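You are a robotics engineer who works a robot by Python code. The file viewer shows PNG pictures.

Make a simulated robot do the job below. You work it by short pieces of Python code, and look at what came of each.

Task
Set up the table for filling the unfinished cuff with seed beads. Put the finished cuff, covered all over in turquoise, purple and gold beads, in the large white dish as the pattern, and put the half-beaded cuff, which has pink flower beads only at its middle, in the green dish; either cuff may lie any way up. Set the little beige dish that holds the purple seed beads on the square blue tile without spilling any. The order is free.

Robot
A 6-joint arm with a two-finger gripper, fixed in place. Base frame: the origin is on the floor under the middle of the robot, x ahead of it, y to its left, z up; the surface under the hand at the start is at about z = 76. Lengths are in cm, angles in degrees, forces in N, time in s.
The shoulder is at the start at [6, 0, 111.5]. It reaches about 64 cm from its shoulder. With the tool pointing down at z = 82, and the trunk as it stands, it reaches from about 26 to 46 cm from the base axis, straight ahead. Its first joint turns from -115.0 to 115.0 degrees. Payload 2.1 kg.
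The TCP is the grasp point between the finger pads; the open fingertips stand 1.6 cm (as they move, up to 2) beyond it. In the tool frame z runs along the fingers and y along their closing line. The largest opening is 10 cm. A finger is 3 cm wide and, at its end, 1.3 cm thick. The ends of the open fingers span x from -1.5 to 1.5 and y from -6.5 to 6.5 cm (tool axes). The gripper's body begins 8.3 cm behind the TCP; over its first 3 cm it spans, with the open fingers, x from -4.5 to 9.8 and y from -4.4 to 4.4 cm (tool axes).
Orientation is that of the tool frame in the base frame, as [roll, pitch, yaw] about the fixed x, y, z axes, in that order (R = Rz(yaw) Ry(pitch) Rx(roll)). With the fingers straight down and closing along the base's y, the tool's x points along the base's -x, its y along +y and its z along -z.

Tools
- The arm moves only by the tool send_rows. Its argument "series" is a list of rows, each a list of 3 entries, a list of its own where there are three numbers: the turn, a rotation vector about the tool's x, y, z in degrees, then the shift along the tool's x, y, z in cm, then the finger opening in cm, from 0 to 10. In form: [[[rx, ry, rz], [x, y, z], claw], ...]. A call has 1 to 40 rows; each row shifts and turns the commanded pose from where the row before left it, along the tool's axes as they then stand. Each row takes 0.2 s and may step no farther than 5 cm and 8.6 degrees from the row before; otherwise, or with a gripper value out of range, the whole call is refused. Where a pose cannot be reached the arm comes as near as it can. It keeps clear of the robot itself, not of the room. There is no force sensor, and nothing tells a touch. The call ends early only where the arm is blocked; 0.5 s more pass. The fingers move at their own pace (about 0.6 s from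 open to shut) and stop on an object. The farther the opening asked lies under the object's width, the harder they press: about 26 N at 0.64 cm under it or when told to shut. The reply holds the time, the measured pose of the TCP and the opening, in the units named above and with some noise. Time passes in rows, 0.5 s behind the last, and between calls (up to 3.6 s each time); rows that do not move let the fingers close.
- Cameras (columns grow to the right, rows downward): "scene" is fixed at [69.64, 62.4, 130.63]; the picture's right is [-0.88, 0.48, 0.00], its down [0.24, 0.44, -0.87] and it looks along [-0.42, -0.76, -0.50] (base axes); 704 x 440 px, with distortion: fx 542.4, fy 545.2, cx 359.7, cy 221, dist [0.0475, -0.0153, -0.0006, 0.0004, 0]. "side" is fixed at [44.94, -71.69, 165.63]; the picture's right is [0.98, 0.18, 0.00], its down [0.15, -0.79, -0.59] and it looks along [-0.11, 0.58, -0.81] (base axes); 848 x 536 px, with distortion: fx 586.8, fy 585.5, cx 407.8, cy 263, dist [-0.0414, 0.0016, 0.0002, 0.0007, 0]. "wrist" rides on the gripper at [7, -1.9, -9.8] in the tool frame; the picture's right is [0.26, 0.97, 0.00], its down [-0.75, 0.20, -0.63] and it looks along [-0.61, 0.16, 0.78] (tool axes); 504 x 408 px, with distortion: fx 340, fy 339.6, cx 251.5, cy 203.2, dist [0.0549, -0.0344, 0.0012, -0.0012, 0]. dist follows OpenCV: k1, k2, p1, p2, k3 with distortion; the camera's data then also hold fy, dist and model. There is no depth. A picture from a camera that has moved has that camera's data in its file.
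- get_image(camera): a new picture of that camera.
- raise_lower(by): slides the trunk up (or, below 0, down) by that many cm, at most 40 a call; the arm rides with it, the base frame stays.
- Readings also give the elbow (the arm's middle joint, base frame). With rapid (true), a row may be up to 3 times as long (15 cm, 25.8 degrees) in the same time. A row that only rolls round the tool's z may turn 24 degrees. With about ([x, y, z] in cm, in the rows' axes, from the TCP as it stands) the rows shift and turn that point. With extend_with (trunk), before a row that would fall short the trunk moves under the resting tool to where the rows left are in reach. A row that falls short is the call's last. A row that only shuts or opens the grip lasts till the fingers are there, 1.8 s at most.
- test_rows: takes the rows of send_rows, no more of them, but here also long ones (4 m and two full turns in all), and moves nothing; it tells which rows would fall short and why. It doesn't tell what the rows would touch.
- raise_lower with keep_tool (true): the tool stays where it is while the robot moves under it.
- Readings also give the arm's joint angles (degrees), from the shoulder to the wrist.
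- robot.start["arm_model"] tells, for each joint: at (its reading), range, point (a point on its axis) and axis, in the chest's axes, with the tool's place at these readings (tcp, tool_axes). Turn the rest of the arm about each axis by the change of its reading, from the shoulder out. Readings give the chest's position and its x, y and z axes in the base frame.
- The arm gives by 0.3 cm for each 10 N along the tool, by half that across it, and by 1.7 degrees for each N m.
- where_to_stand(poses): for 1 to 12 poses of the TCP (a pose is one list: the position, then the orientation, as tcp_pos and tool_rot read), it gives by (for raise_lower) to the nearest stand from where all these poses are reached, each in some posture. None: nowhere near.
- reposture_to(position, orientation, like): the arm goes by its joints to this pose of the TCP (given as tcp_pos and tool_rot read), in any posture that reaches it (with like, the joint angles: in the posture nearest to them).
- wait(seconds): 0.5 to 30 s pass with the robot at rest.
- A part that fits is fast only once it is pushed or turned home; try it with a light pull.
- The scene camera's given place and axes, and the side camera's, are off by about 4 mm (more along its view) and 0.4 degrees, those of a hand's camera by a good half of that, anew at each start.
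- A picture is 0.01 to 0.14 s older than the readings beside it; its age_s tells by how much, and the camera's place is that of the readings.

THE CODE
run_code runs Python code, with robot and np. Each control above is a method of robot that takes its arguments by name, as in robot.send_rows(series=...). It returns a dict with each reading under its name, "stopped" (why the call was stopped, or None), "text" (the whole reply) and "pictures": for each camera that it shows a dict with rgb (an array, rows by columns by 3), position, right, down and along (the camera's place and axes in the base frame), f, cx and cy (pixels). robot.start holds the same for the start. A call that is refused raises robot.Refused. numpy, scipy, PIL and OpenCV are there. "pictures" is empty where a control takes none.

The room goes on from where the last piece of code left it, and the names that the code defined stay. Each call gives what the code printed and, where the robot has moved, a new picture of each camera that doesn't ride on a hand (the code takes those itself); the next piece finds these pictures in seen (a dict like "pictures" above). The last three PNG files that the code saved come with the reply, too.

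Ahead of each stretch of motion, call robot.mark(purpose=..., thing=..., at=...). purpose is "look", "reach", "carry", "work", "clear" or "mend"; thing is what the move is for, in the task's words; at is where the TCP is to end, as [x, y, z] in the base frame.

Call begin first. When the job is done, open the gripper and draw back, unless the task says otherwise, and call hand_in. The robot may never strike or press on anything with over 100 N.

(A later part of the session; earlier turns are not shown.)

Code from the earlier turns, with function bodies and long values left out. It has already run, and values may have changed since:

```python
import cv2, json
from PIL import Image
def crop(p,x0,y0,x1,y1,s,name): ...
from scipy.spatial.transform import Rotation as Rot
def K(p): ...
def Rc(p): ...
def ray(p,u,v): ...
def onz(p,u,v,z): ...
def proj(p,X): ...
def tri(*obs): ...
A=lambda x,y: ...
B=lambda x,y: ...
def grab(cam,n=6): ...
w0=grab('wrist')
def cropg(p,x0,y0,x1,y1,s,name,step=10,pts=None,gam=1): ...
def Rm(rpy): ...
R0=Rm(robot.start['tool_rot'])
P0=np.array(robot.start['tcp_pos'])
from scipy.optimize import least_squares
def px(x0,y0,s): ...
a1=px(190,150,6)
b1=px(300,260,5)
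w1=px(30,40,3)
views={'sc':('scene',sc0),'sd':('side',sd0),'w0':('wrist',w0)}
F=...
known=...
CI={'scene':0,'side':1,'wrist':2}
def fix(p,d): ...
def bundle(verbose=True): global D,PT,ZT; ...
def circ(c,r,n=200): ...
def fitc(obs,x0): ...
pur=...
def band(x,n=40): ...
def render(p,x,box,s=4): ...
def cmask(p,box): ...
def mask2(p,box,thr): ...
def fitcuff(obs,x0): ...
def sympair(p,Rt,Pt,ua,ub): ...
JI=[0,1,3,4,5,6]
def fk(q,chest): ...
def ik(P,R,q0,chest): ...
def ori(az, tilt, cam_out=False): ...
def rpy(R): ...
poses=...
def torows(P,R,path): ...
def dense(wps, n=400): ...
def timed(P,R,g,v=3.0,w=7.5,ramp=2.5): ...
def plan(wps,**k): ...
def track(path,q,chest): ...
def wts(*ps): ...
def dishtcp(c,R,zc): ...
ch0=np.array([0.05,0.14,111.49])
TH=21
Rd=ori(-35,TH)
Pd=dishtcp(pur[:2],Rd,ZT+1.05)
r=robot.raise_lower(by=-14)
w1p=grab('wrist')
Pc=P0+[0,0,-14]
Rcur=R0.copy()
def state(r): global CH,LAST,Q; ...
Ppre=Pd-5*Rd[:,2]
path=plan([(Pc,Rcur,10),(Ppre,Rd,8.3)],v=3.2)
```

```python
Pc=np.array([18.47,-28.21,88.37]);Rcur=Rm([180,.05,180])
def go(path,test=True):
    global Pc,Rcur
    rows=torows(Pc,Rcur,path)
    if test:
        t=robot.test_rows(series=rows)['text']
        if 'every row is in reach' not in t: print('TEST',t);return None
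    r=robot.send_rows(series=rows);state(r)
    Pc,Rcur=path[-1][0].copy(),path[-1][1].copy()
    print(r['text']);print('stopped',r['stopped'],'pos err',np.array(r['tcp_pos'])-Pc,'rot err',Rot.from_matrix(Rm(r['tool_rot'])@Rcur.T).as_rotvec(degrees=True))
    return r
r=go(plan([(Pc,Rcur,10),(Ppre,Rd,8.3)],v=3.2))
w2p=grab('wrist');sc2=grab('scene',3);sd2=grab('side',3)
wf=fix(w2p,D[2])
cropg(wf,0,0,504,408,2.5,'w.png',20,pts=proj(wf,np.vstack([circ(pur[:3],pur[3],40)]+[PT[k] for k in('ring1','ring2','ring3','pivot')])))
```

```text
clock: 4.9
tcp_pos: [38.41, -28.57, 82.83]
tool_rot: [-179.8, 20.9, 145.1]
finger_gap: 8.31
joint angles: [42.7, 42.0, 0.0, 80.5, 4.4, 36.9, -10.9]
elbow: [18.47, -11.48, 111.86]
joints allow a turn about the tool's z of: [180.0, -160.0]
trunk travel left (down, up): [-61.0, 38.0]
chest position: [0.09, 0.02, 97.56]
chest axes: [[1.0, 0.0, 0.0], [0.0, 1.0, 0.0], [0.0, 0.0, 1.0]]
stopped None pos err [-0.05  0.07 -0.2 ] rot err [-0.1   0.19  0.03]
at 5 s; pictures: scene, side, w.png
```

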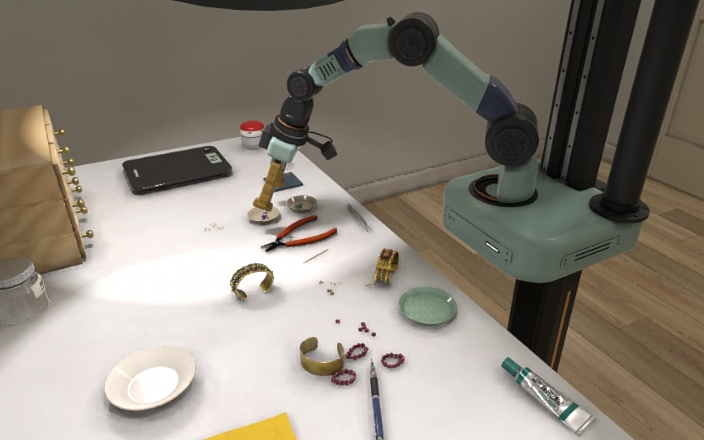

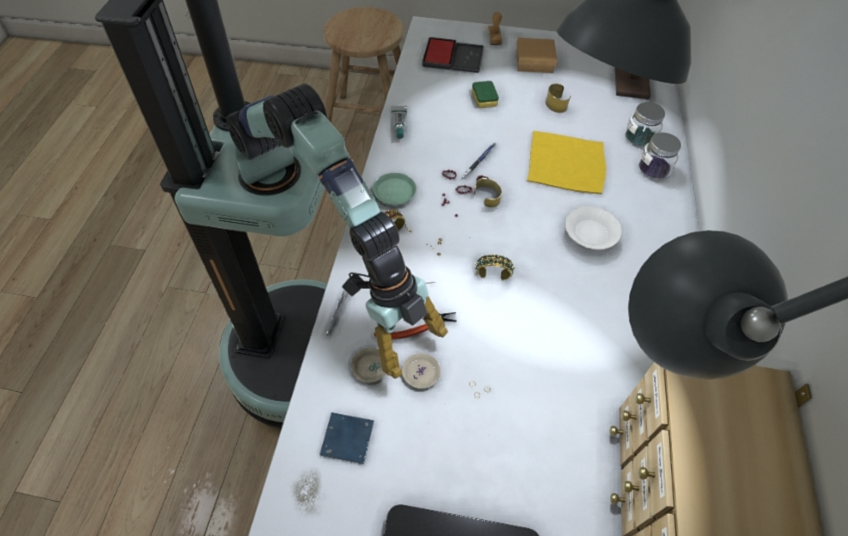

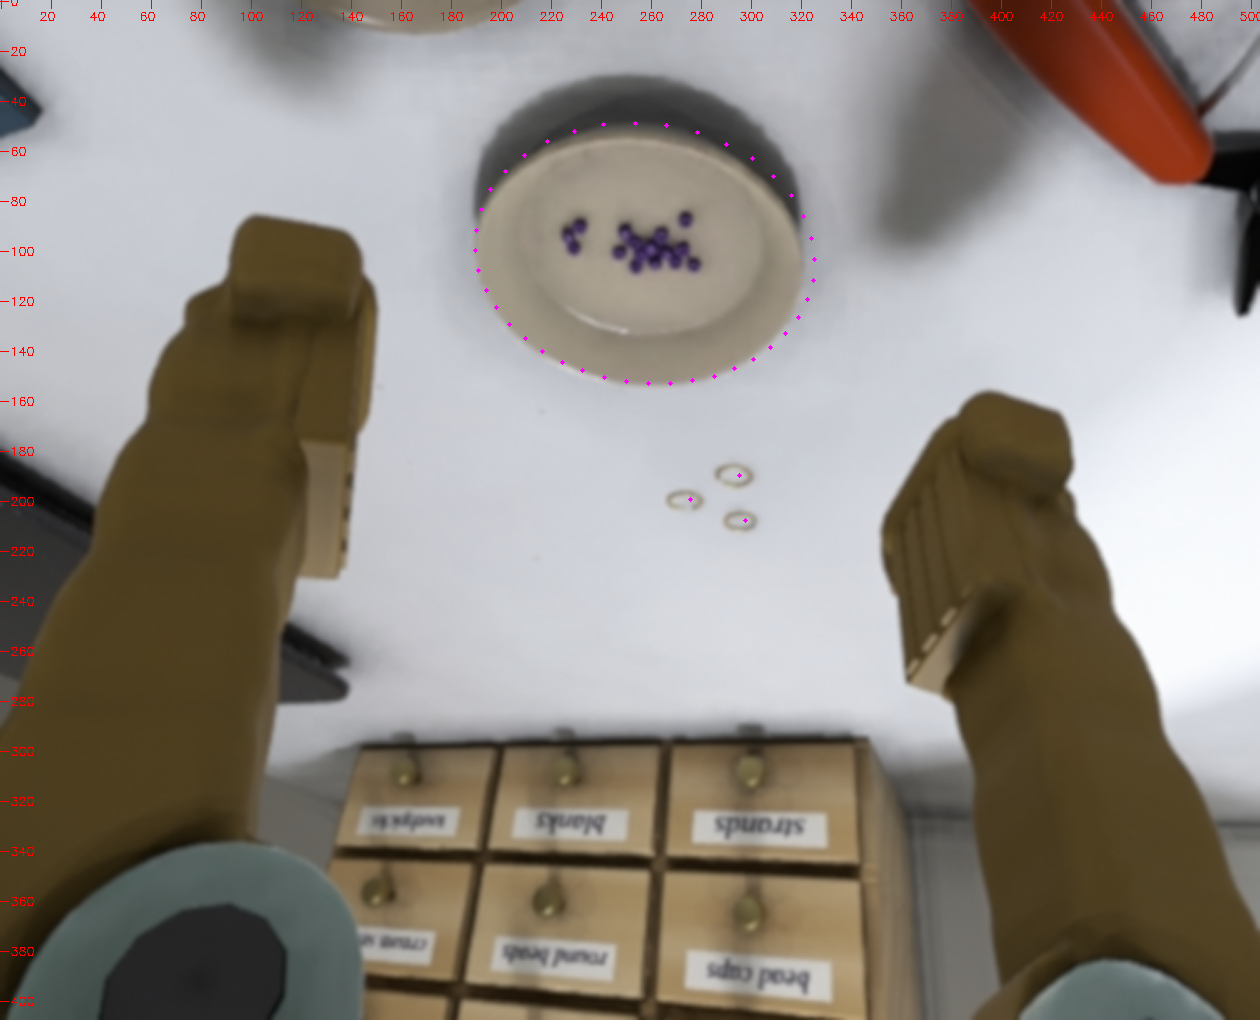

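```python
cropg(w2p,180,20,340,220,6,'a.png')
cropg(w1p,130,170,390,350,4.5,'b.png')
im=np.hstack([cv2.resize((255*(w2p['rgb'][75:290,x:x+90]/255.)**.55).astype(np.uint8),None,fx=5,fy=5,interpolation=cv2.INTER_CUBIC) for x in(80,345)])
Image.fromarray(im).save('w.png')
for i in range(4):
    p=robot.get_image(camera='wrist');print(p['text'][:200],p['pictures']['wrist']['position'])
```

```text
taken [ 29.02 -24.35  89.61]
taken [ 29.02 -24.35  89.61]
taken [ 29.02 -24.35  89.61]
taken [ 29.02 -24.35  89.61]
at 5 s; pictures: a.png, b.png, w.png
```

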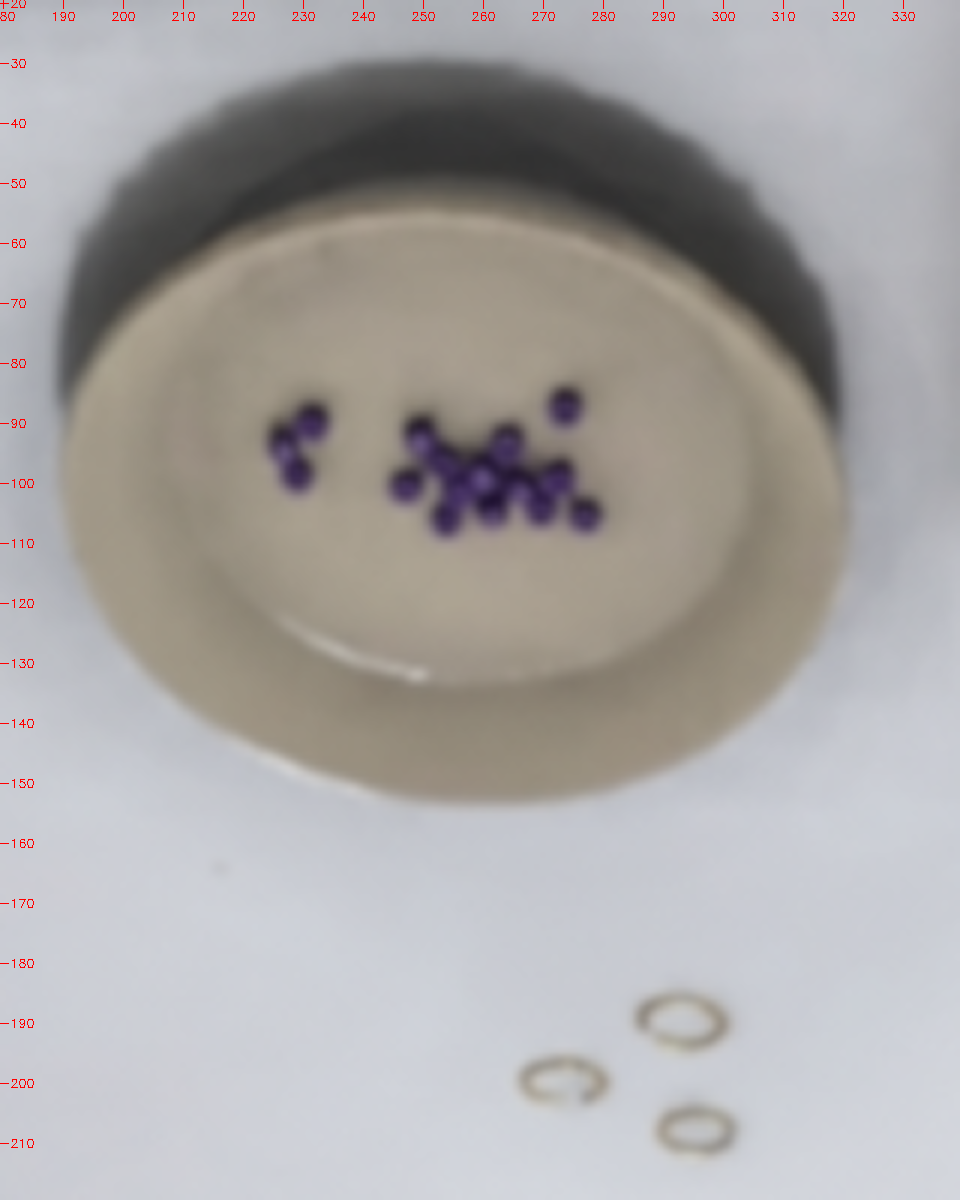

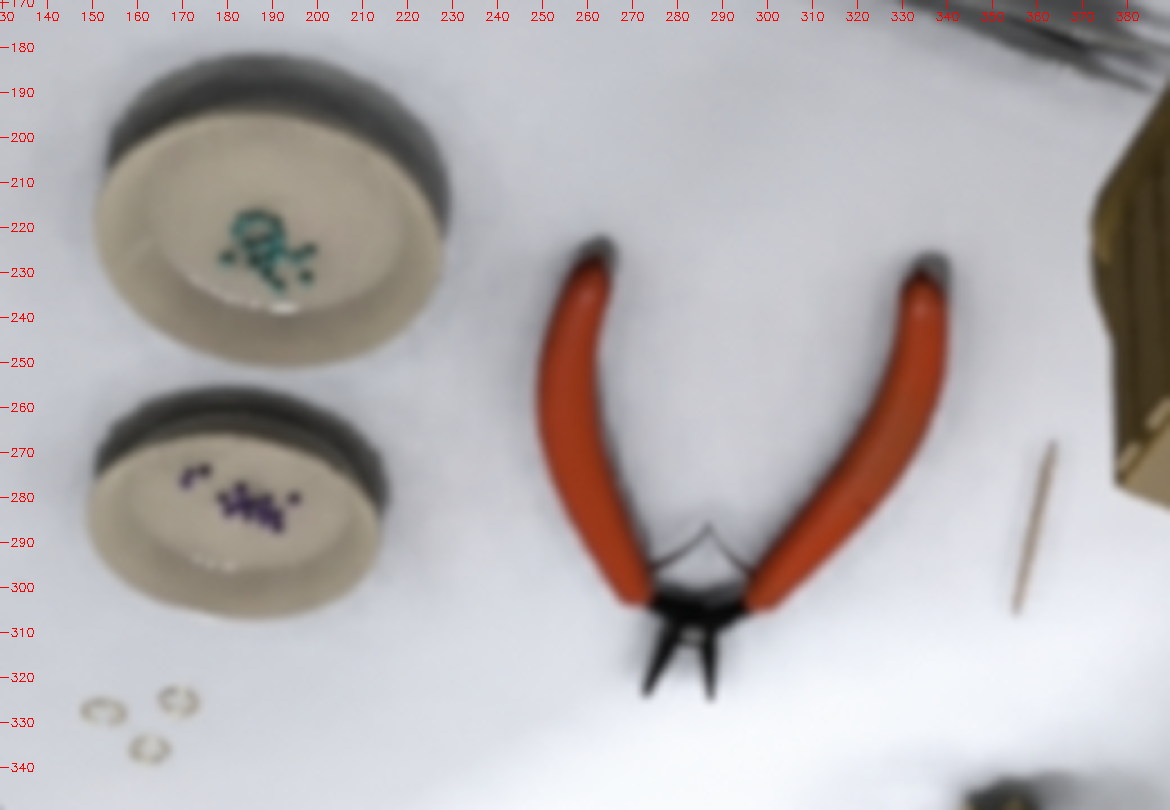

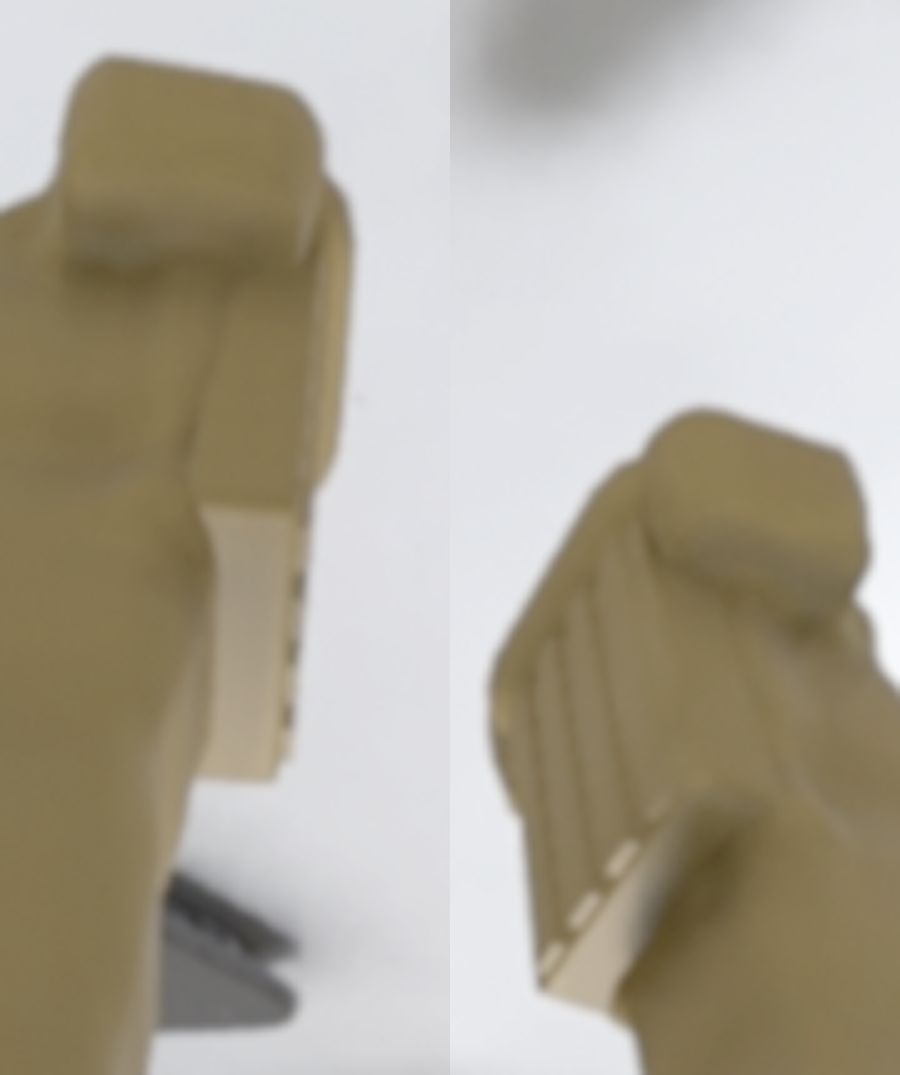

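```python
views['w1']=('wrist',w1p);views['w2']=('wrist',w2p)
u1=px(130,170,4.5);u2=px(180,20,6)
for n,a,b in[('ring1',(150,749),(696,1130)),('ring2',(104,712),(563,1081)),('ring3',(179,701),(682,1021))]:
    F[n][1]['w1']=u1(*a);F[n][1]['w2']=u2(*b)
F['needa'][1]['w1']=u1(1016,615);F['needb'][1]['w1']=u1(1054,441);F['pivot'][1]['w1']=u1(693,635)
F['tileC'][1]['w2']=(16.3,44.5)
F['pbead']=(None,{'w1':u1(294,498),'w2':u2(565,407),'sd':b1(595,528),'w0':w1(537,466)})
F['speck']=(0.0,{'w2':u2(221,868),'sd':b1(724,718)})
# nominal hand camera in the tool frame
r_=LAST;Rt=Rm(r_['tool_rot']);Pt=np.array(r_['tcp_pos'])
wt=dict(w2p);wt['position']=Rt.T@(w2p['position']-Pt)
for k in('right','down','along'):wt[k]=Rt.T@w2p[k]
print({k:wt[k] for k in('position','right','down','along')}, R0.T@(w0['position']-P0))
SYM=[{(1,1):(411,236),(-1,1):(378,277),(1,-1):(116,175.5),(-1,-1):(115.5,229.5)},
     {(-1,1):(363,273),(1,-1):(138.2,177),(-1,-1):(135.2,230.8)}]
def bundle(verbose=True):
    global D,ZT,PT,SY
    names=list(F)
    X0=np.array([tri(*[(views[v][1],*uv) for v,uv in F[n][1].items()])[0] for n in names])
    wv=[v for v in views if views[v][0]=='wrist'];n0=19+6*len(wv);n1=n0+3*len(SYM)
    def cams(x):
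        d=x[:18].reshape(3,6);C={v:fix(p,d[CI[c]]) for v,(c,p) in views.items()}
        e=x[19:n0].reshape(-1,6)
        for v,ee in zip(wv,e): C[v]=fix(C[v],ee)
        return C,d,e
    def res(x,det=False):
        C,d,e=cams(x);X=x[n1:].reshape(-1,3);r=[];dd={}
        r+=list((d/np.array([[.35,.35,.6,.35,.35,.35]]*2+[[.15,.15,.25,.2,.2,.2]])).ravel())
        r+=list((e/np.array([.05,.05,.05,.08,.08,.08])).ravel())
        r.append((x[18]-76)/.5)
        wc=fix(wt,d[2])
        for i,(s,y) in enumerate(zip(SYM,x[n0:n1].reshape(-1,3))):
            for (a,b),uv in s.items():
                er=proj(wc,[a*y[0],b*y[1],y[2]])[0]-uv;r+=list(er/.7);dd['sym',i,a,b]=er
        for n,Xi in zip(names,X):
            h,o=F[n]
            if h is not None: r.append((Xi[2]-x[18]-h)/.06)
            for v,uv in o.items():
                er=proj(C[v],Xi)[0]-uv; r+=list(er/(0.4 if v in('sc','sd','w0') else .6)); dd[n,v]=er
        for v,Xk,uv,s in known:
            er=proj(C[v],Xk)[0]-uv;r+=list(er/s);dd['known%d'%len(dd),v]=er
        return dd if det else np.array(r)
    x0=np.r_[np.zeros(18),76,np.zeros(6*len(wv)),[1,4,-2]*len(SYM),X0.ravel()]
    s=least_squares(res,x0,loss='soft_l1',f_scale=2)
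    D=s.x[:18].reshape(3,6);ZT=s.x[18];PT=dict(zip(names,s.x[n1:].reshape(-1,3)));SY=s.x[n0:n1].reshape(-1,3)
    cov=np.linalg.inv(s.jac.T@s.jac);sg=np.sqrt(np.diag(cov))
    print('D',D,'\nsig',sg[12:18],'\nZT',round(ZT,2),'+-',sg[18].round(2),'cost',s.cost, 'pt sigma',sg[n1:][:3],'SY',SY,'\ne',s.x[19:n0].reshape(-1,6))
    if verbose:
        for n in names: print(n,PT[n])
    print({k:v for k,v in res(s.x,True).items() if np.abs(v).max()>.9})
    return cams(s.x)[0]
C=bundle()
pur=fitc({'sc':[a1(*q) for q in[(343,385),(543,378),(445,333),(440,429)]],
 'sd':[b1(*q) for q in[(508,555),(701,560),(607,464),(603,645)]],
 'w0':[w1(*q) for q in[(434,478),(581,480),(508,417),(508,534)]],
 'w1':[u1(*q) for q in[(86,515),(383,535),(225,433),(250,619)]],
 'w2':[u2(*q) for q in[(60,470),(848,520),(430,208),(480,803),(150,300),(760,345),(200,712),(740,712)]]},[40,-30,77,3])
purf=fitc({'w2':[u2(*q) for q in[(752,465),(460,684),(300,635),(650,635),(205,540)]],'w1':[u1(*q) for q in[(130,500),(350,515),(240,568)]],'sd':[b1(*q) for q in[(535,555),(672,562),(605,492)]]},[40,-30,76.2,2.3])
wc=fix(wt,D[2])
def onx(p,u,v,x):
    o,d=ray(p,u,v);return o+d*(x-o[0])/d[0]
print('tip bar',[onx(wc,*q,1.5) for q in[(102,85.7),(138,92),(395.5,156),(423.5,165)]])
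print('pad bottom',[onx(wc,*q,1.0) for q in[(147,111),(382,167)]],[onx(wc,*q,-1.0) for q in[(147,168),(353.5,210)]])
```

```text
{'position': array([ 7.03, -1.95, -9.94]), 'right': array([ 0.26,  0.97, -0.  ]), 'down': array([-0.75,  0.2 , -0.63]), 'along': array([-0.61,  0.16,  0.78])} [ 6.97 -1.79 -9.91]
D [[ 0.1  -0.29  0.19  0.62 -0.46  0.03]
 [ 0.23  0.13 -0.25  0.33 -0.27 -0.09]
 [-0.31 -0.07  0.37 -0.22  0.14 -0.01]] 
sig [0.03 0.12 0.11 0.14 0.13 0.09] 
ZT 75.88 +- 0.15 cost 27.919332800630148 pt sigma [0.13 0.08 0.16] SY [[ 1.    4.3  -2.16]
 [ 1.02  3.77 -2.07]] 
e [[-0.01 -0.02  0.01 -0.01  0.02 -0.03]
 [-0.   -0.02  0.01 -0.04  0.   -0.  ]
 [ 0.02  0.02 -0.01  0.01 -0.03  0.02]]
ring1 [ 51.17 -30.86  75.92]
ring2 [ 49.65 -32.17  75.93]
ring3 [ 48.65 -30.37  75.95]
needa [ 39.62 -11.39  75.99]
needb [ 33.72 -13.3   75.97]
pivot [ 41.51 -18.97  76.76]
tileA [ 27.04 -46.4   76.21]
tileB [ 27.14 -39.41  76.27]
tileC [ 34.06 -39.44  76.15]
tileD [ 33.99 -46.45  76.21]
spot1 [ 28.35 -45.64  76.44]
spot2 [ 27.81 -41.89  76.41]
spot3 [ 33.09 -40.36  76.47]
bead1 [41.27  5.23 76.13]
bead2 [37.93 10.31 76.11]
gold1 [39.25 -4.92 76.03]
gold2 [38.99 -1.38 76.03]
seed [36.59 -3.07 76.01]
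rring [38.3  16.18 76.15]
rring2 [41.83 12.34 76.18]
pen [40.88 14.74 76.49]
cloth [54.63 17.43 76.17]
pbead [ 39.44 -28.85  76.33]
speck [ 44.66 -34.53  75.89]
{}
[ 39.99 -29.96  76.98   3.2 ] 0.2
[ 39.9  -29.9   76.37   2.36] 0.11
tip bar [array([ 1.5 , -5.94,  1.82]), array([ 1.5 , -4.83,  2.04]), array([1.5 , 5.05, 2.  ]), array([1.5 , 6.17, 1.79])]
pad bottom [array([ 1.  , -4.44,  1.8 ]), array([1.  , 4.68, 1.82])] [array([-1.  , -4.18,  1.23]), array([-1.  ,  4.3 ,  1.36])]
at 5 s; pictures: none, as the robot has not moved
```

```python
dc=np.array([39.96,-29.93])
Pd=np.array([dc[0],dc[1],76.95])-Rd@[0.45,0,1.36]
off=np.array(LAST['tcp_pos'])-Pc
print('Pd',Pd,'lowest',(Pd+Rd@[1.5,0,2])[2],'off',off,'fk',fk(Q,CH)[0])
robot.mark(purpose='reach',thing='little beige dish with the purple seed beads',at=[round(float(v),1) for v in Pd])
r=go(plan([(Pc,Rcur,8.3),(Pd-off*.8,Rd,8.3)],v=1.5))
w3p=grab('wrist');sc3=grab('scene',3);sd3=grab('side',3)
wf=fix(w3p,D[2])
cropg(wf,0,0,504,408,2.5,'w.png',20,pts=proj(wf,circ(pur[:3],pur[3],40)))
cropg(sc3,225,165,325,245,10,'a.png')
cropg(sd3,370,310,470,410,8,'b.png')
```

```text
Pd [ 39.9  -29.89  78.38] lowest 75.97622218001922 off [-0.05  0.07 -0.2 ] fk [ 38.55 -28.55  82.92]
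clock: 6.4
tcp_pos: [39.93, -29.97, 78.37]
tool_rot: [-179.9, 20.7, 145.2]
finger_gap: 8.31
joint angles: [42.8, 53.4, 0.0, 72.1, 4.8, 34.0, -11.4]
elbow: [20.12, -13.22, 108.34]
joints allow a turn about the tool's z of: [180.0, -160.0]
trunk travel left (down, up): [-61.0, 38.0]
chest position: [0.1, 0.02, 97.56]
chest axes: [[1.0, 0.0, -0.0001], [0.0, 1.0, 0.0], [0.0001, 0.0, 1.0]]
stopped None pos err [-0.01 -0.02 -0.17] rot err [0.09 0.3  0.16]
at 6 s; pictures: scene, side, w.png, a.png, b.png
```

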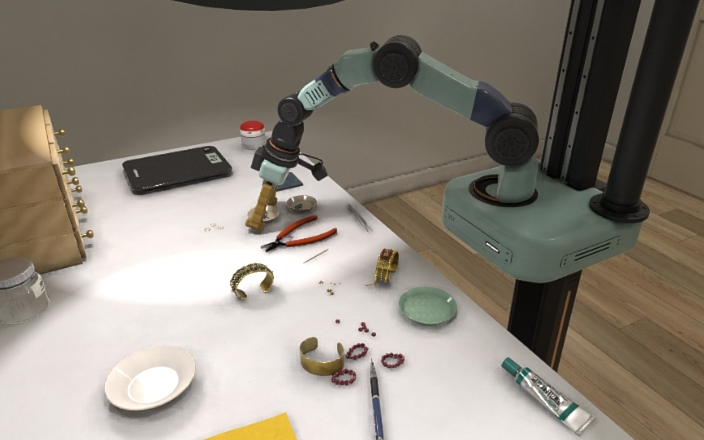

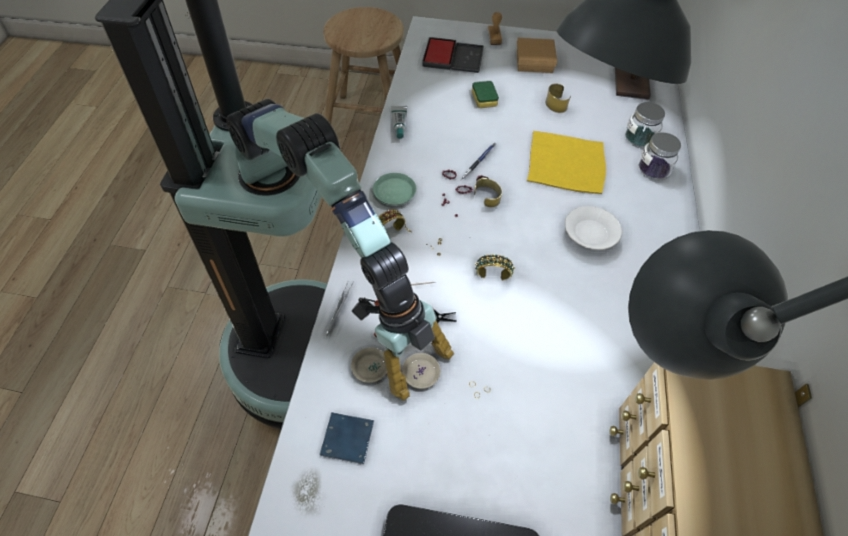

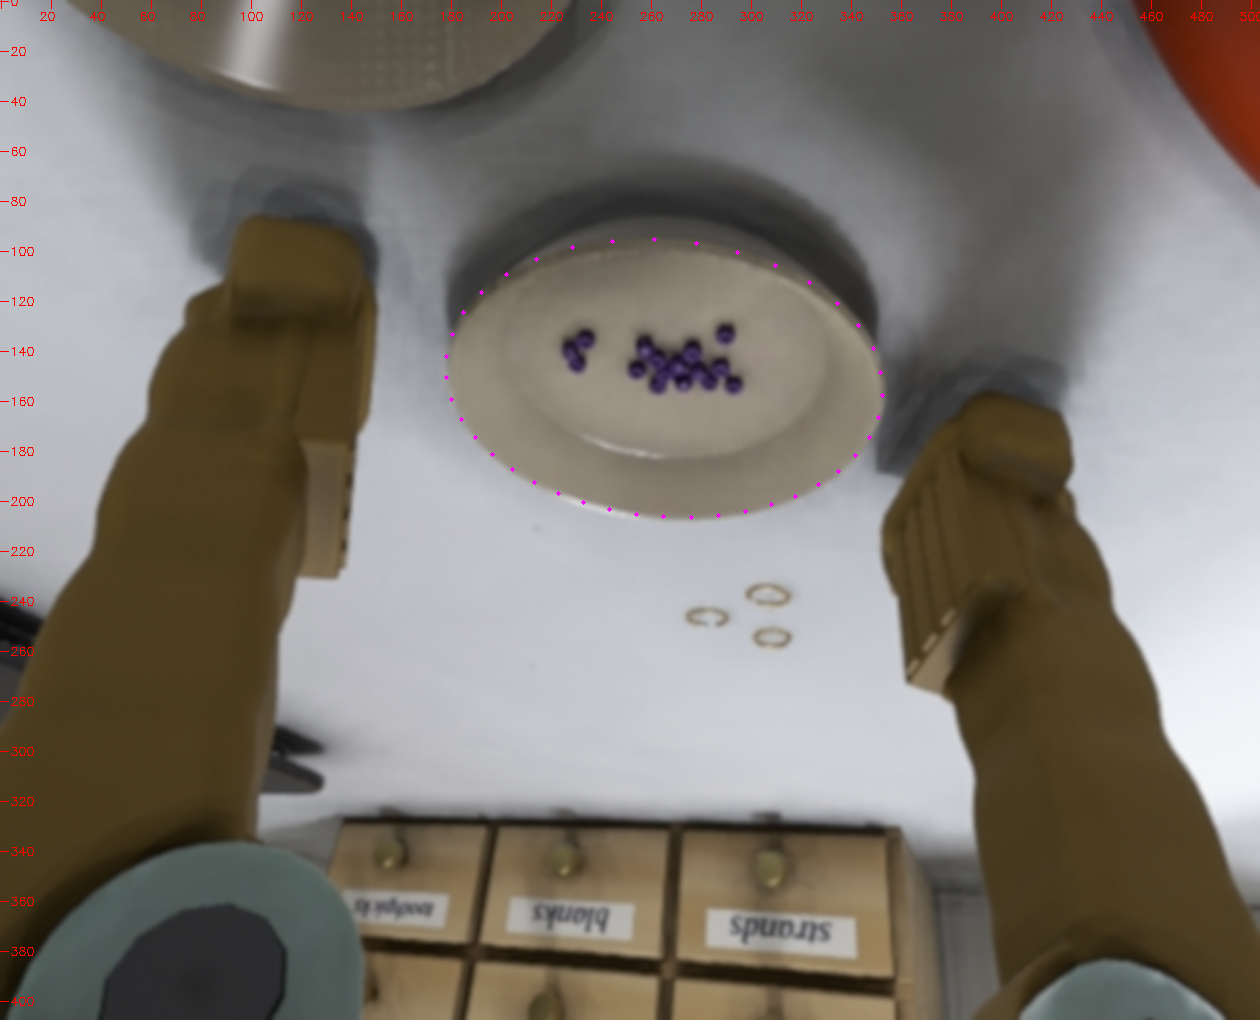

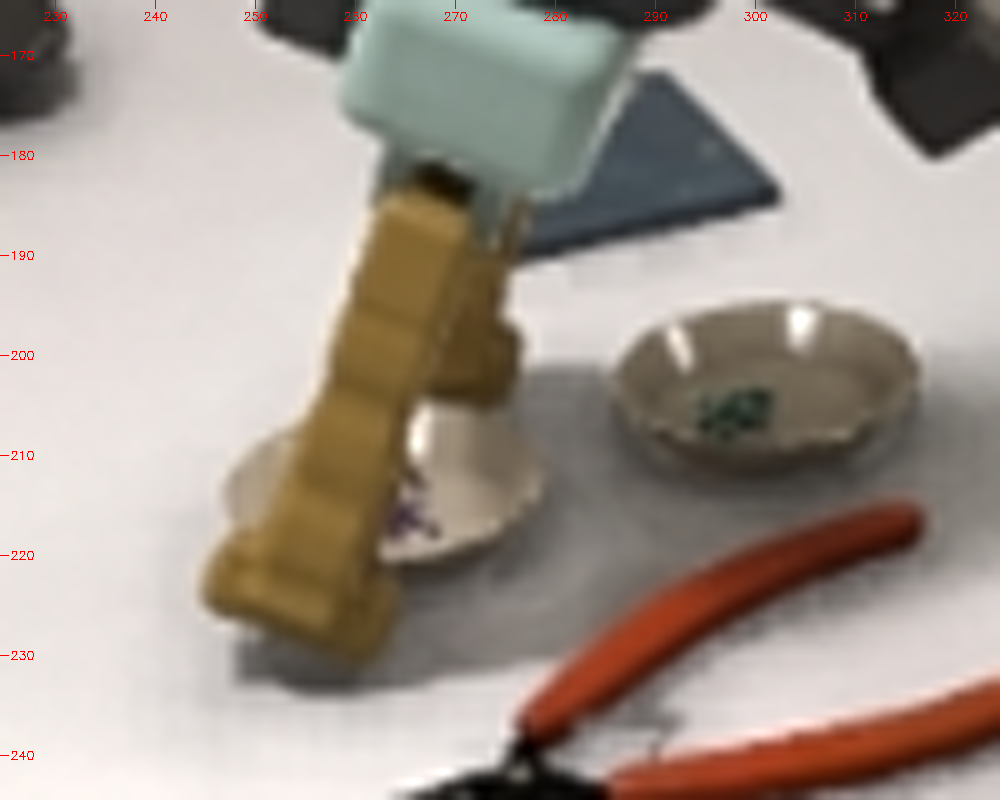

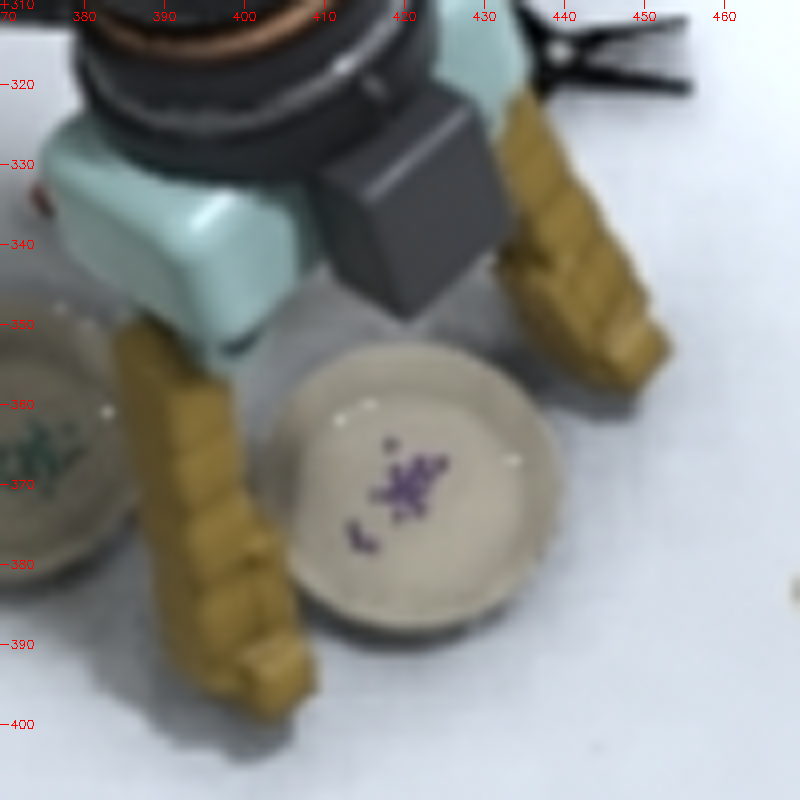

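```python
views['w3']=('wrist',w3p)
cropg(w3p,170,70,370,270,5,'a.png')
cropg(w3p,60,50,170,140,8,'b.png',gam=.6)
Rt=Rm(LAST['tool_rot']);Pt=np.array(LAST['tcp_pos'])
print('dish in tool',Rt.T@(pur[:3]-Pt))
sh=np.array([onz(C['w2'],*u2(*q),ZT) for q in[(60,370),(430,58),(838,420),(120,185),(745,185)]])
s=least_squares(lambda c:np.hypot(*(sh[:,:2]-c).T)-3.2,[39,-30]);print('shadow centre',s.x,s.fun)
L=np.r_[(s.x-pur[:2])/(pur[2]-ZT),-1];print('light',L)
for y in(-5.4,5.6):
    T=Pt+Rt@[1.5,y,1.9];print('tip',T,proj(wf,T))
    o,d=ray(wf,*proj(wf,T)[0])
    for gap in(0,.1,.2,.3,.4,.5):
        T2=o+d*(ZT+gap-o[2])/d[2];print(gap,proj(wf,T2+L*gap)[0],end='; ')
    print()
```

```text
dish in tool [0.45 0.04 1.32]
shadow centre [ 39.71 -30.01] [ 0.   -0.01  0.    0.    0.01]
light [-0.25 -0.04 -1.  ]
tip [ 36.24 -33.99  76.07] [[118.26  92.96]]
0 [118.26  92.96]; 0.1 [118.51  90.43]; 0.2 [118.76  87.86]; 0.3 [119.02  85.24]; 0.4 [119.29  82.58]; 0.5 [119.55  79.86]; 
tip [ 42.53 -24.96  76.05] [[406.67 163.53]]
0 [406.67 163.53]; 0.1 [406.2  161.17]; 0.2 [405.73 158.77]; 0.3 [405.25 156.32]; 0.4 [404.76 153.83]; 0.5 [404.26 151.3 ];
at 6 s; pictures: a.png, b.png
```

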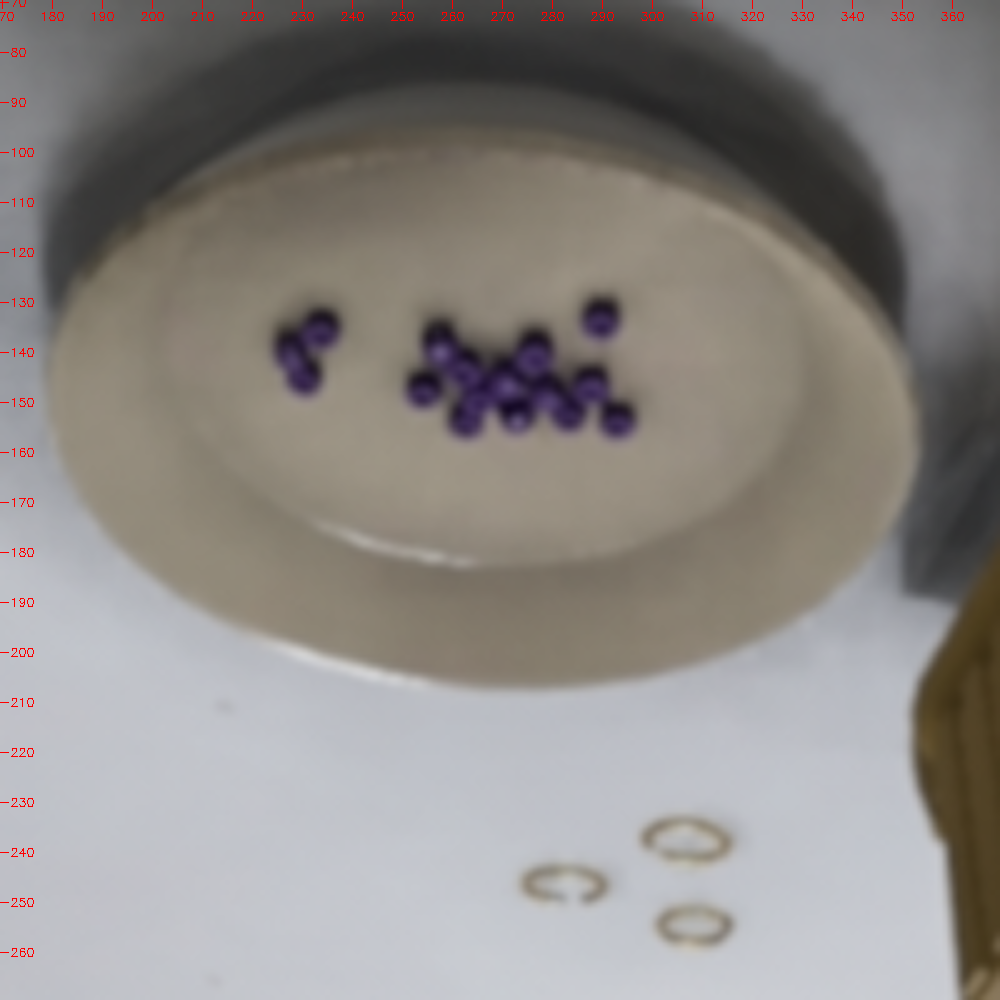

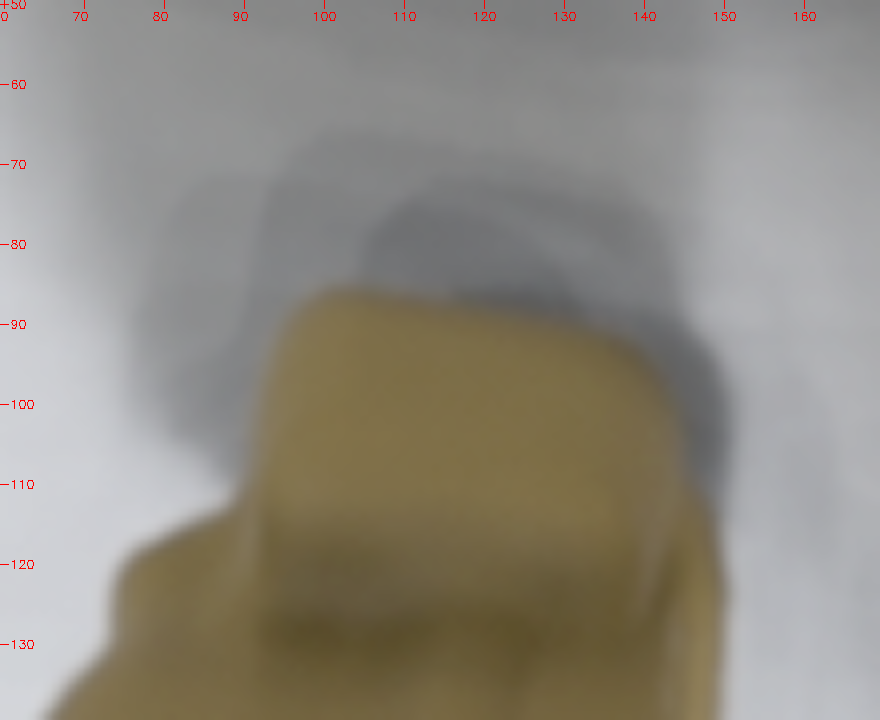

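```python
u3=px(170,70,5)
for n,a in[('ring1',(694,926)),('ring2',(565,884)),('ring3',(687,840)),('pbead',(601,318)),('speck',(225,706))]: F[n][1]['w3']=u3(*a)
F['pbead2']=(None,{'w3':u3(618,420),'w2':u2(585,515),'sd':b1(626,540)})
F['pbead3']=(None,{'w3':u3(322,328),'w2':u2(312,421),'w1':u1(205,471)})
C=bundle(False)
pur=fitc({'sc':[a1(*q) for q in[(343,385),(543,378),(445,333),(440,429)]],
 'sd':[b1(*q) for q in[(508,555),(701,560),(607,464),(603,645)]],
 'w1':[u1(*q) for q in[(86,515),(383,535),(225,433),(250,619)]],
 'w3':[u3(*q) for q in[(46,380),(921,430),(460,146),(520,689),(200,612),(800,612)]],
 'w2':[u2(*q) for q in[(60,470),(848,520),(430,208),(480,803),(150,300),(760,345),(200,712),(740,712)]]},[40,-30,77,3])
print('dish in tool',Rt.T@(pur[:3]-Pt))
def tipbox(P,R,yi,yo,zi,zo):
    pts=[]
    for s in(1,-1):
        for x in np.linspace(-1.5,1.5,7): pts+=[P+R@[x,s*yi,zi],P+R@[x,s*yo,zo]]
    return np.array(pts)
tb=tipbox(Pt,Rt,4.6,5.85,1.95,1.75)
s3=fix(sc3,D[0]);d3=fix(sd3,D[1])
cropg(s3,235,185,295,245,15,'a.png',pts=proj(s3,tb),gam=.8)
cropg(d3,380,330,460,410,11,'b.png',pts=proj(d3,tb),gam=.8)
wf=C['w3'];cropg(wf,60,50,460,290,3,'w.png',20,pts=proj(wf,tb),gam=.7)
```

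```text
D [[ 0.11 -0.3   0.27  0.62 -0.46  0.04]
 [ 0.23  0.13 -0.15  0.33 -0.27 -0.08]
 [-0.31 -0.06  0.4  -0.24  0.12 -0.  ]] 
sig [0.03 0.12 0.11 0.13 0.12 0.08] 
ZT 75.89 +- 0.14 cost 29.050519938553904 pt sigma [0.12 0.07 0.14] SY [[ 1.    4.29 -2.17]
 [ 1.02  3.76 -2.07]] 
e [[-0.01 -0.01  0.01 -0.    0.02 -0.03]
 [ 0.   -0.02  0.01 -0.03 -0.    0.  ]
 [ 0.03  0.01 -0.03  0.01 -0.03  0.01]
 [-0.01  0.01  0.03 -0.01  0.    0.01]]
{}
[ 40.   -29.95  77.01   3.19] 0.23
dish in tool [0.44 0.06 1.29]
at 6 s; pictures: a.png, b.png, w.png
```

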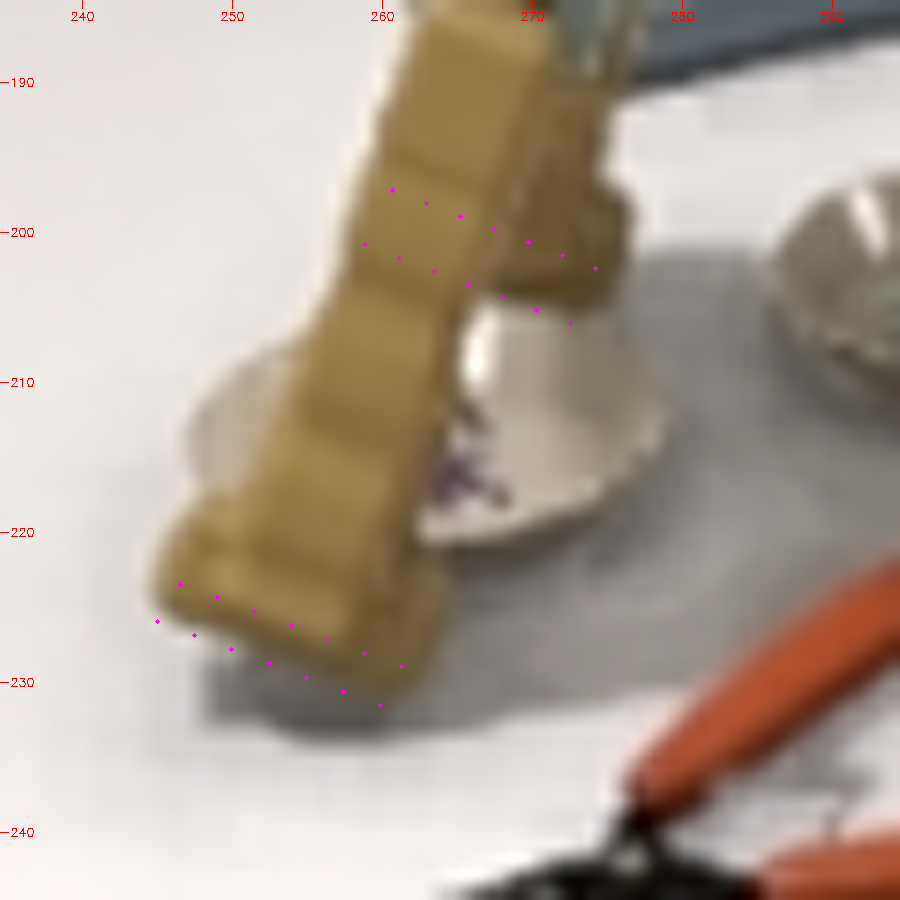

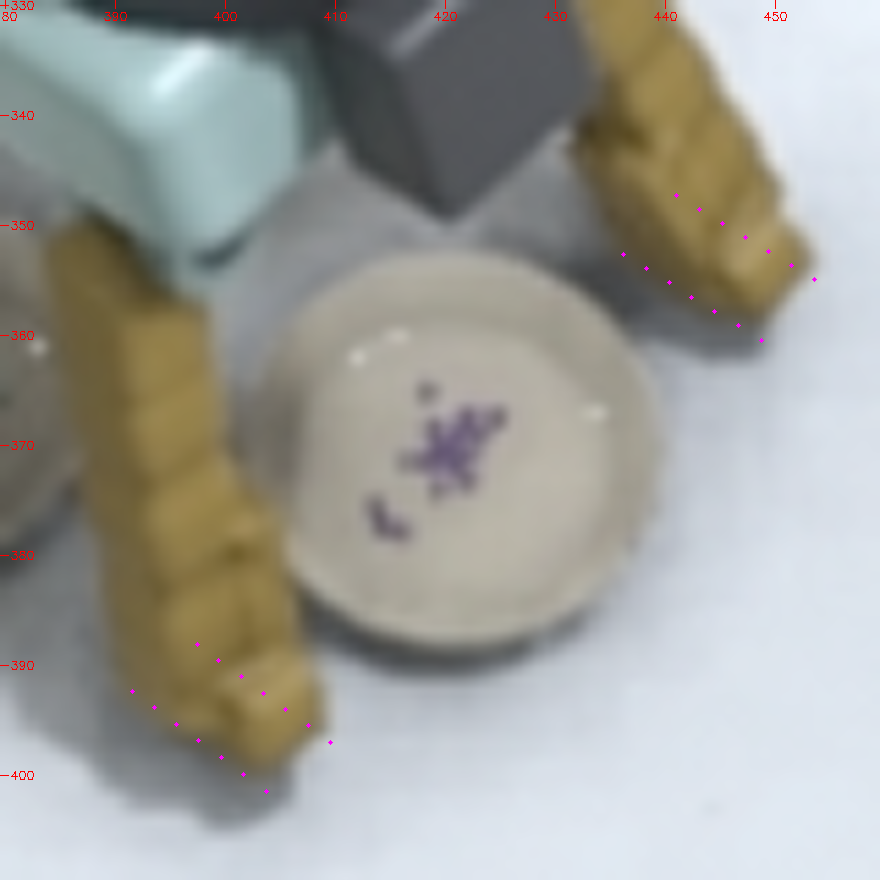

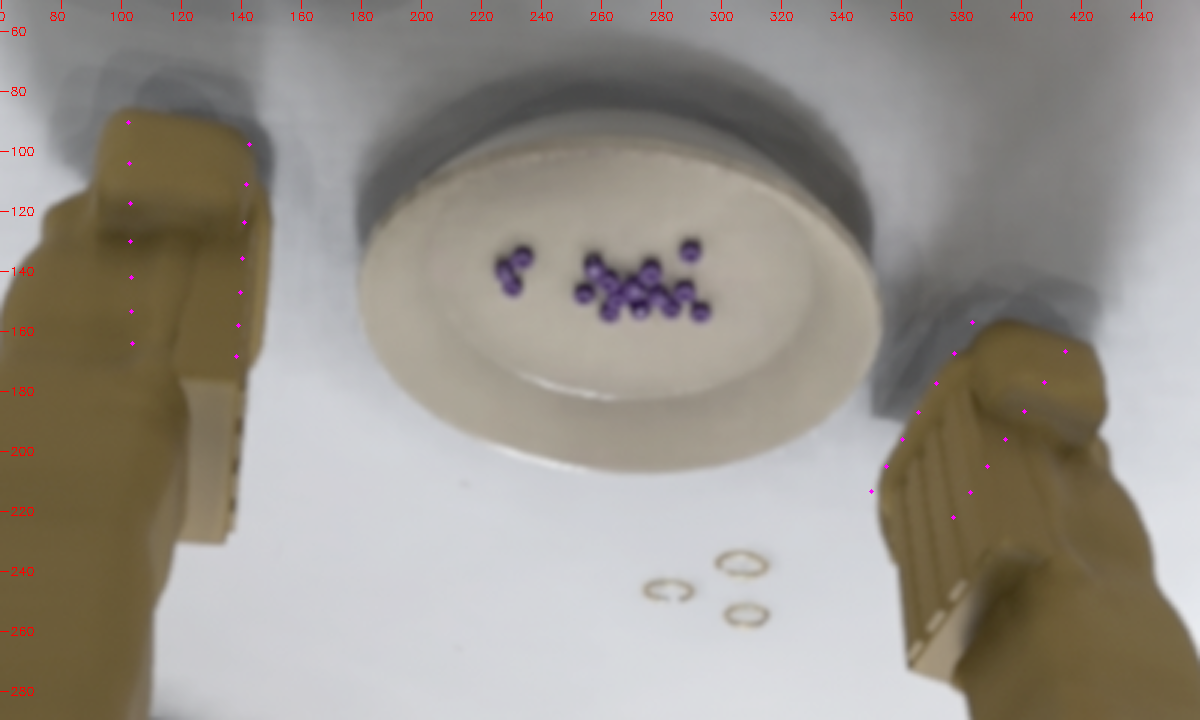

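```python
Pg=Pc+[0,0,-.15]+Rd@[0,.05,0]
path=[(Pc+(Pg-Pc)*min(1,(i+1)/2),Rd,g) for i,g in enumerate([7.7,7.2,6.8,6.45,6.1,5.7,5.7])]
r=go(path)
w4p=grab('wrist',3);wf=fix(w4p,D[2])
cropg(wf,60,50,460,290,3,'w.png',20,pts=proj(wf,circ(pur[:3],pur[3],40)),gam=.8)
```

```text
clock: 9.4
tcp_pos: [39.95, -29.98, 78.35]
tool_rot: [-179.8, 20.8, 145.2]
finger_gap: 6.21
joint angles: [42.7, 53.4, 0.0, 72.0, 4.7, 33.9, -11.3]
elbow: [20.12, -13.22, 108.34]
joints allow a turn about the tool's z of: [180.0, -160.0]
trunk travel left (down, up): [-61.0, 38.0]
chest position: [0.09, 0.02, 97.56]
chest axes: [[1.0, 0.0, 0.0], [0.0, 1.0, 0.0], [0.0, 0.0, 1.0]]
stopped None pos err [-0.02 -0.08 -0.04] rot err [-0.04  0.27  0.13]
at 9 s; pictures: scene, side, w.png
```

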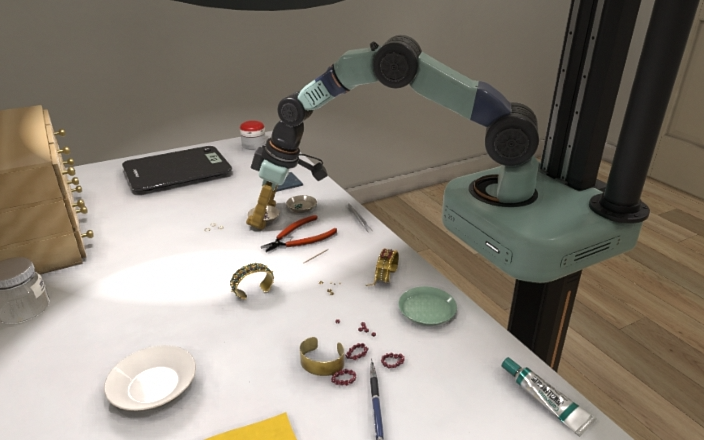

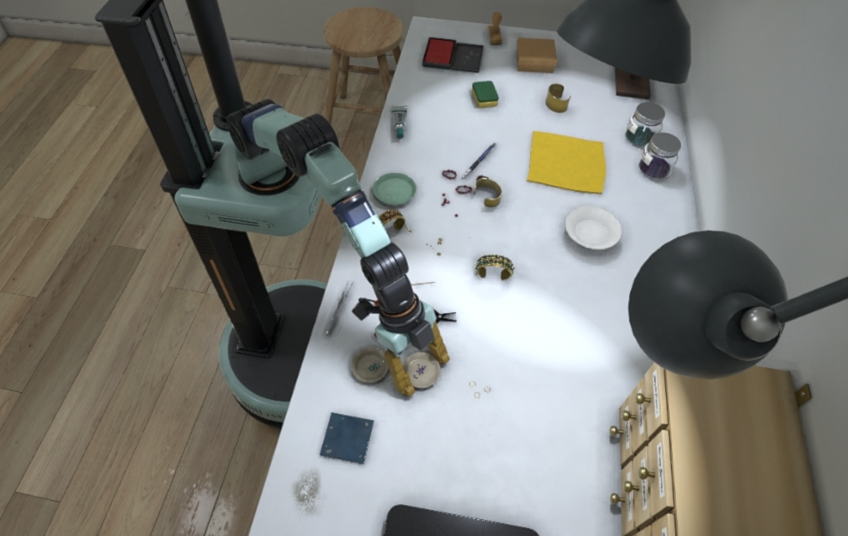

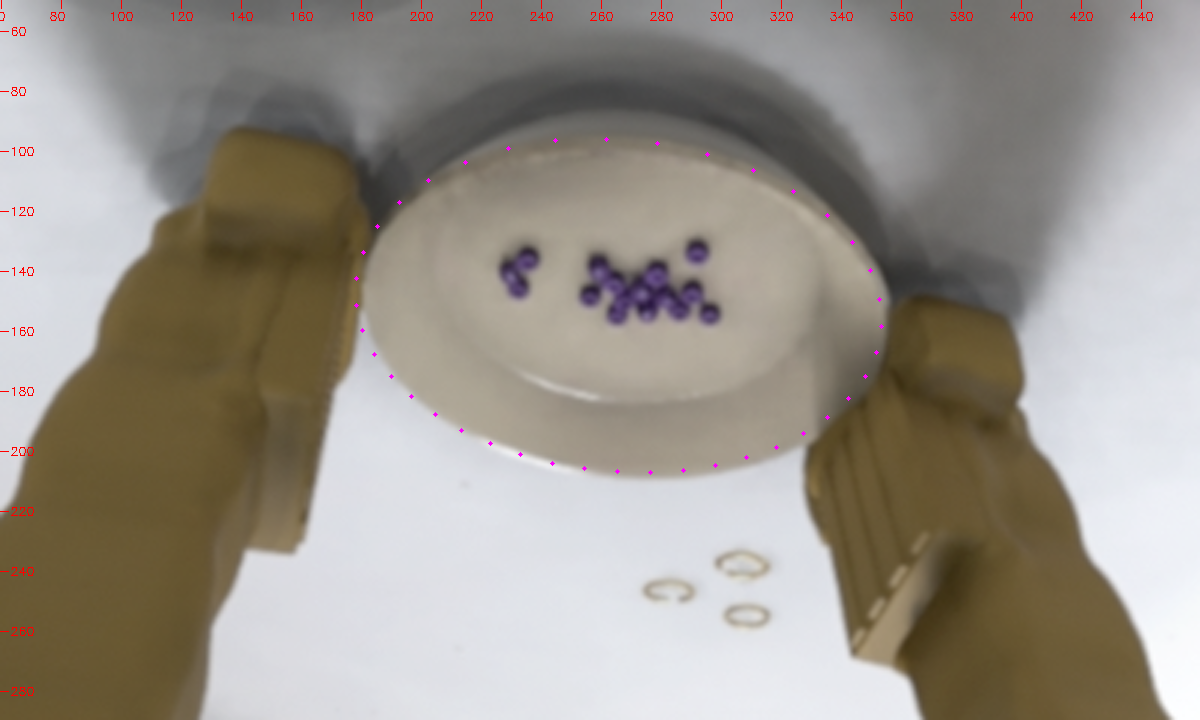

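```python
tile=np.mean([PT[k] for k in('tileA','tileB','tileC','tileD')],0);ztile=np.mean([PT[k][2] for k in('spot1','spot2','spot3')])
print('tile',tile,ztile)
Pgrip=np.array(LAST['tcp_pos']);Pcg=Pc.copy()
Rt_=ori(-59.5,TH);rel=np.array([.44,0,1.3])
Ptile=np.r_[tile[:2],0]-Rt_@rel;Ptile[2]=Pgrip[2]+ztile-ZT
robot.mark(purpose='carry',thing='little beige dish with the purple seed beads',at=[round(float(v),1) for v in Ptile])
r=go(plan([(Pc,Rcur,5.7),(Pc+[0,0,1.6],Rd,5.7)],v=.8))
w5p=grab('wrist',3)
cropg(w5p,60,50,460,290,3,'w.png',20,pts=proj(wf,circ(pur[:3],pur[3],40)),gam=.8)
cropg(grab('scene',3),225,165,325,245,10,'a.png')
```

```text
tile [ 30.55 -42.9   76.22] 76.45125150097567
clock: 10.9
tcp_pos: [40.01, -29.99, 79.89]
tool_rot: [-179.8, 20.9, 145.0]
finger_gap: 6.11
joint angles: [42.6, 51.3, 0.0, 71.7, 4.4, 36.3, -10.8]
elbow: [19.75, -12.87, 108.86]
joints allow a turn about the tool's z of: [180.0, -160.0]
trunk travel left (down, up): [-61.0, 38.0]
chest position: [0.09, 0.02, 97.56]
chest axes: [[1.0, 0.0, 0.0], [0.0, 1.0, 0.0], [0.0, 0.0, 1.0]]
stopped None pos err [ 0.04 -0.09 -0.1 ] rot err [-0.1   0.19 -0.07]
at 11 s; pictures: scene, side, w.png, a.png
```

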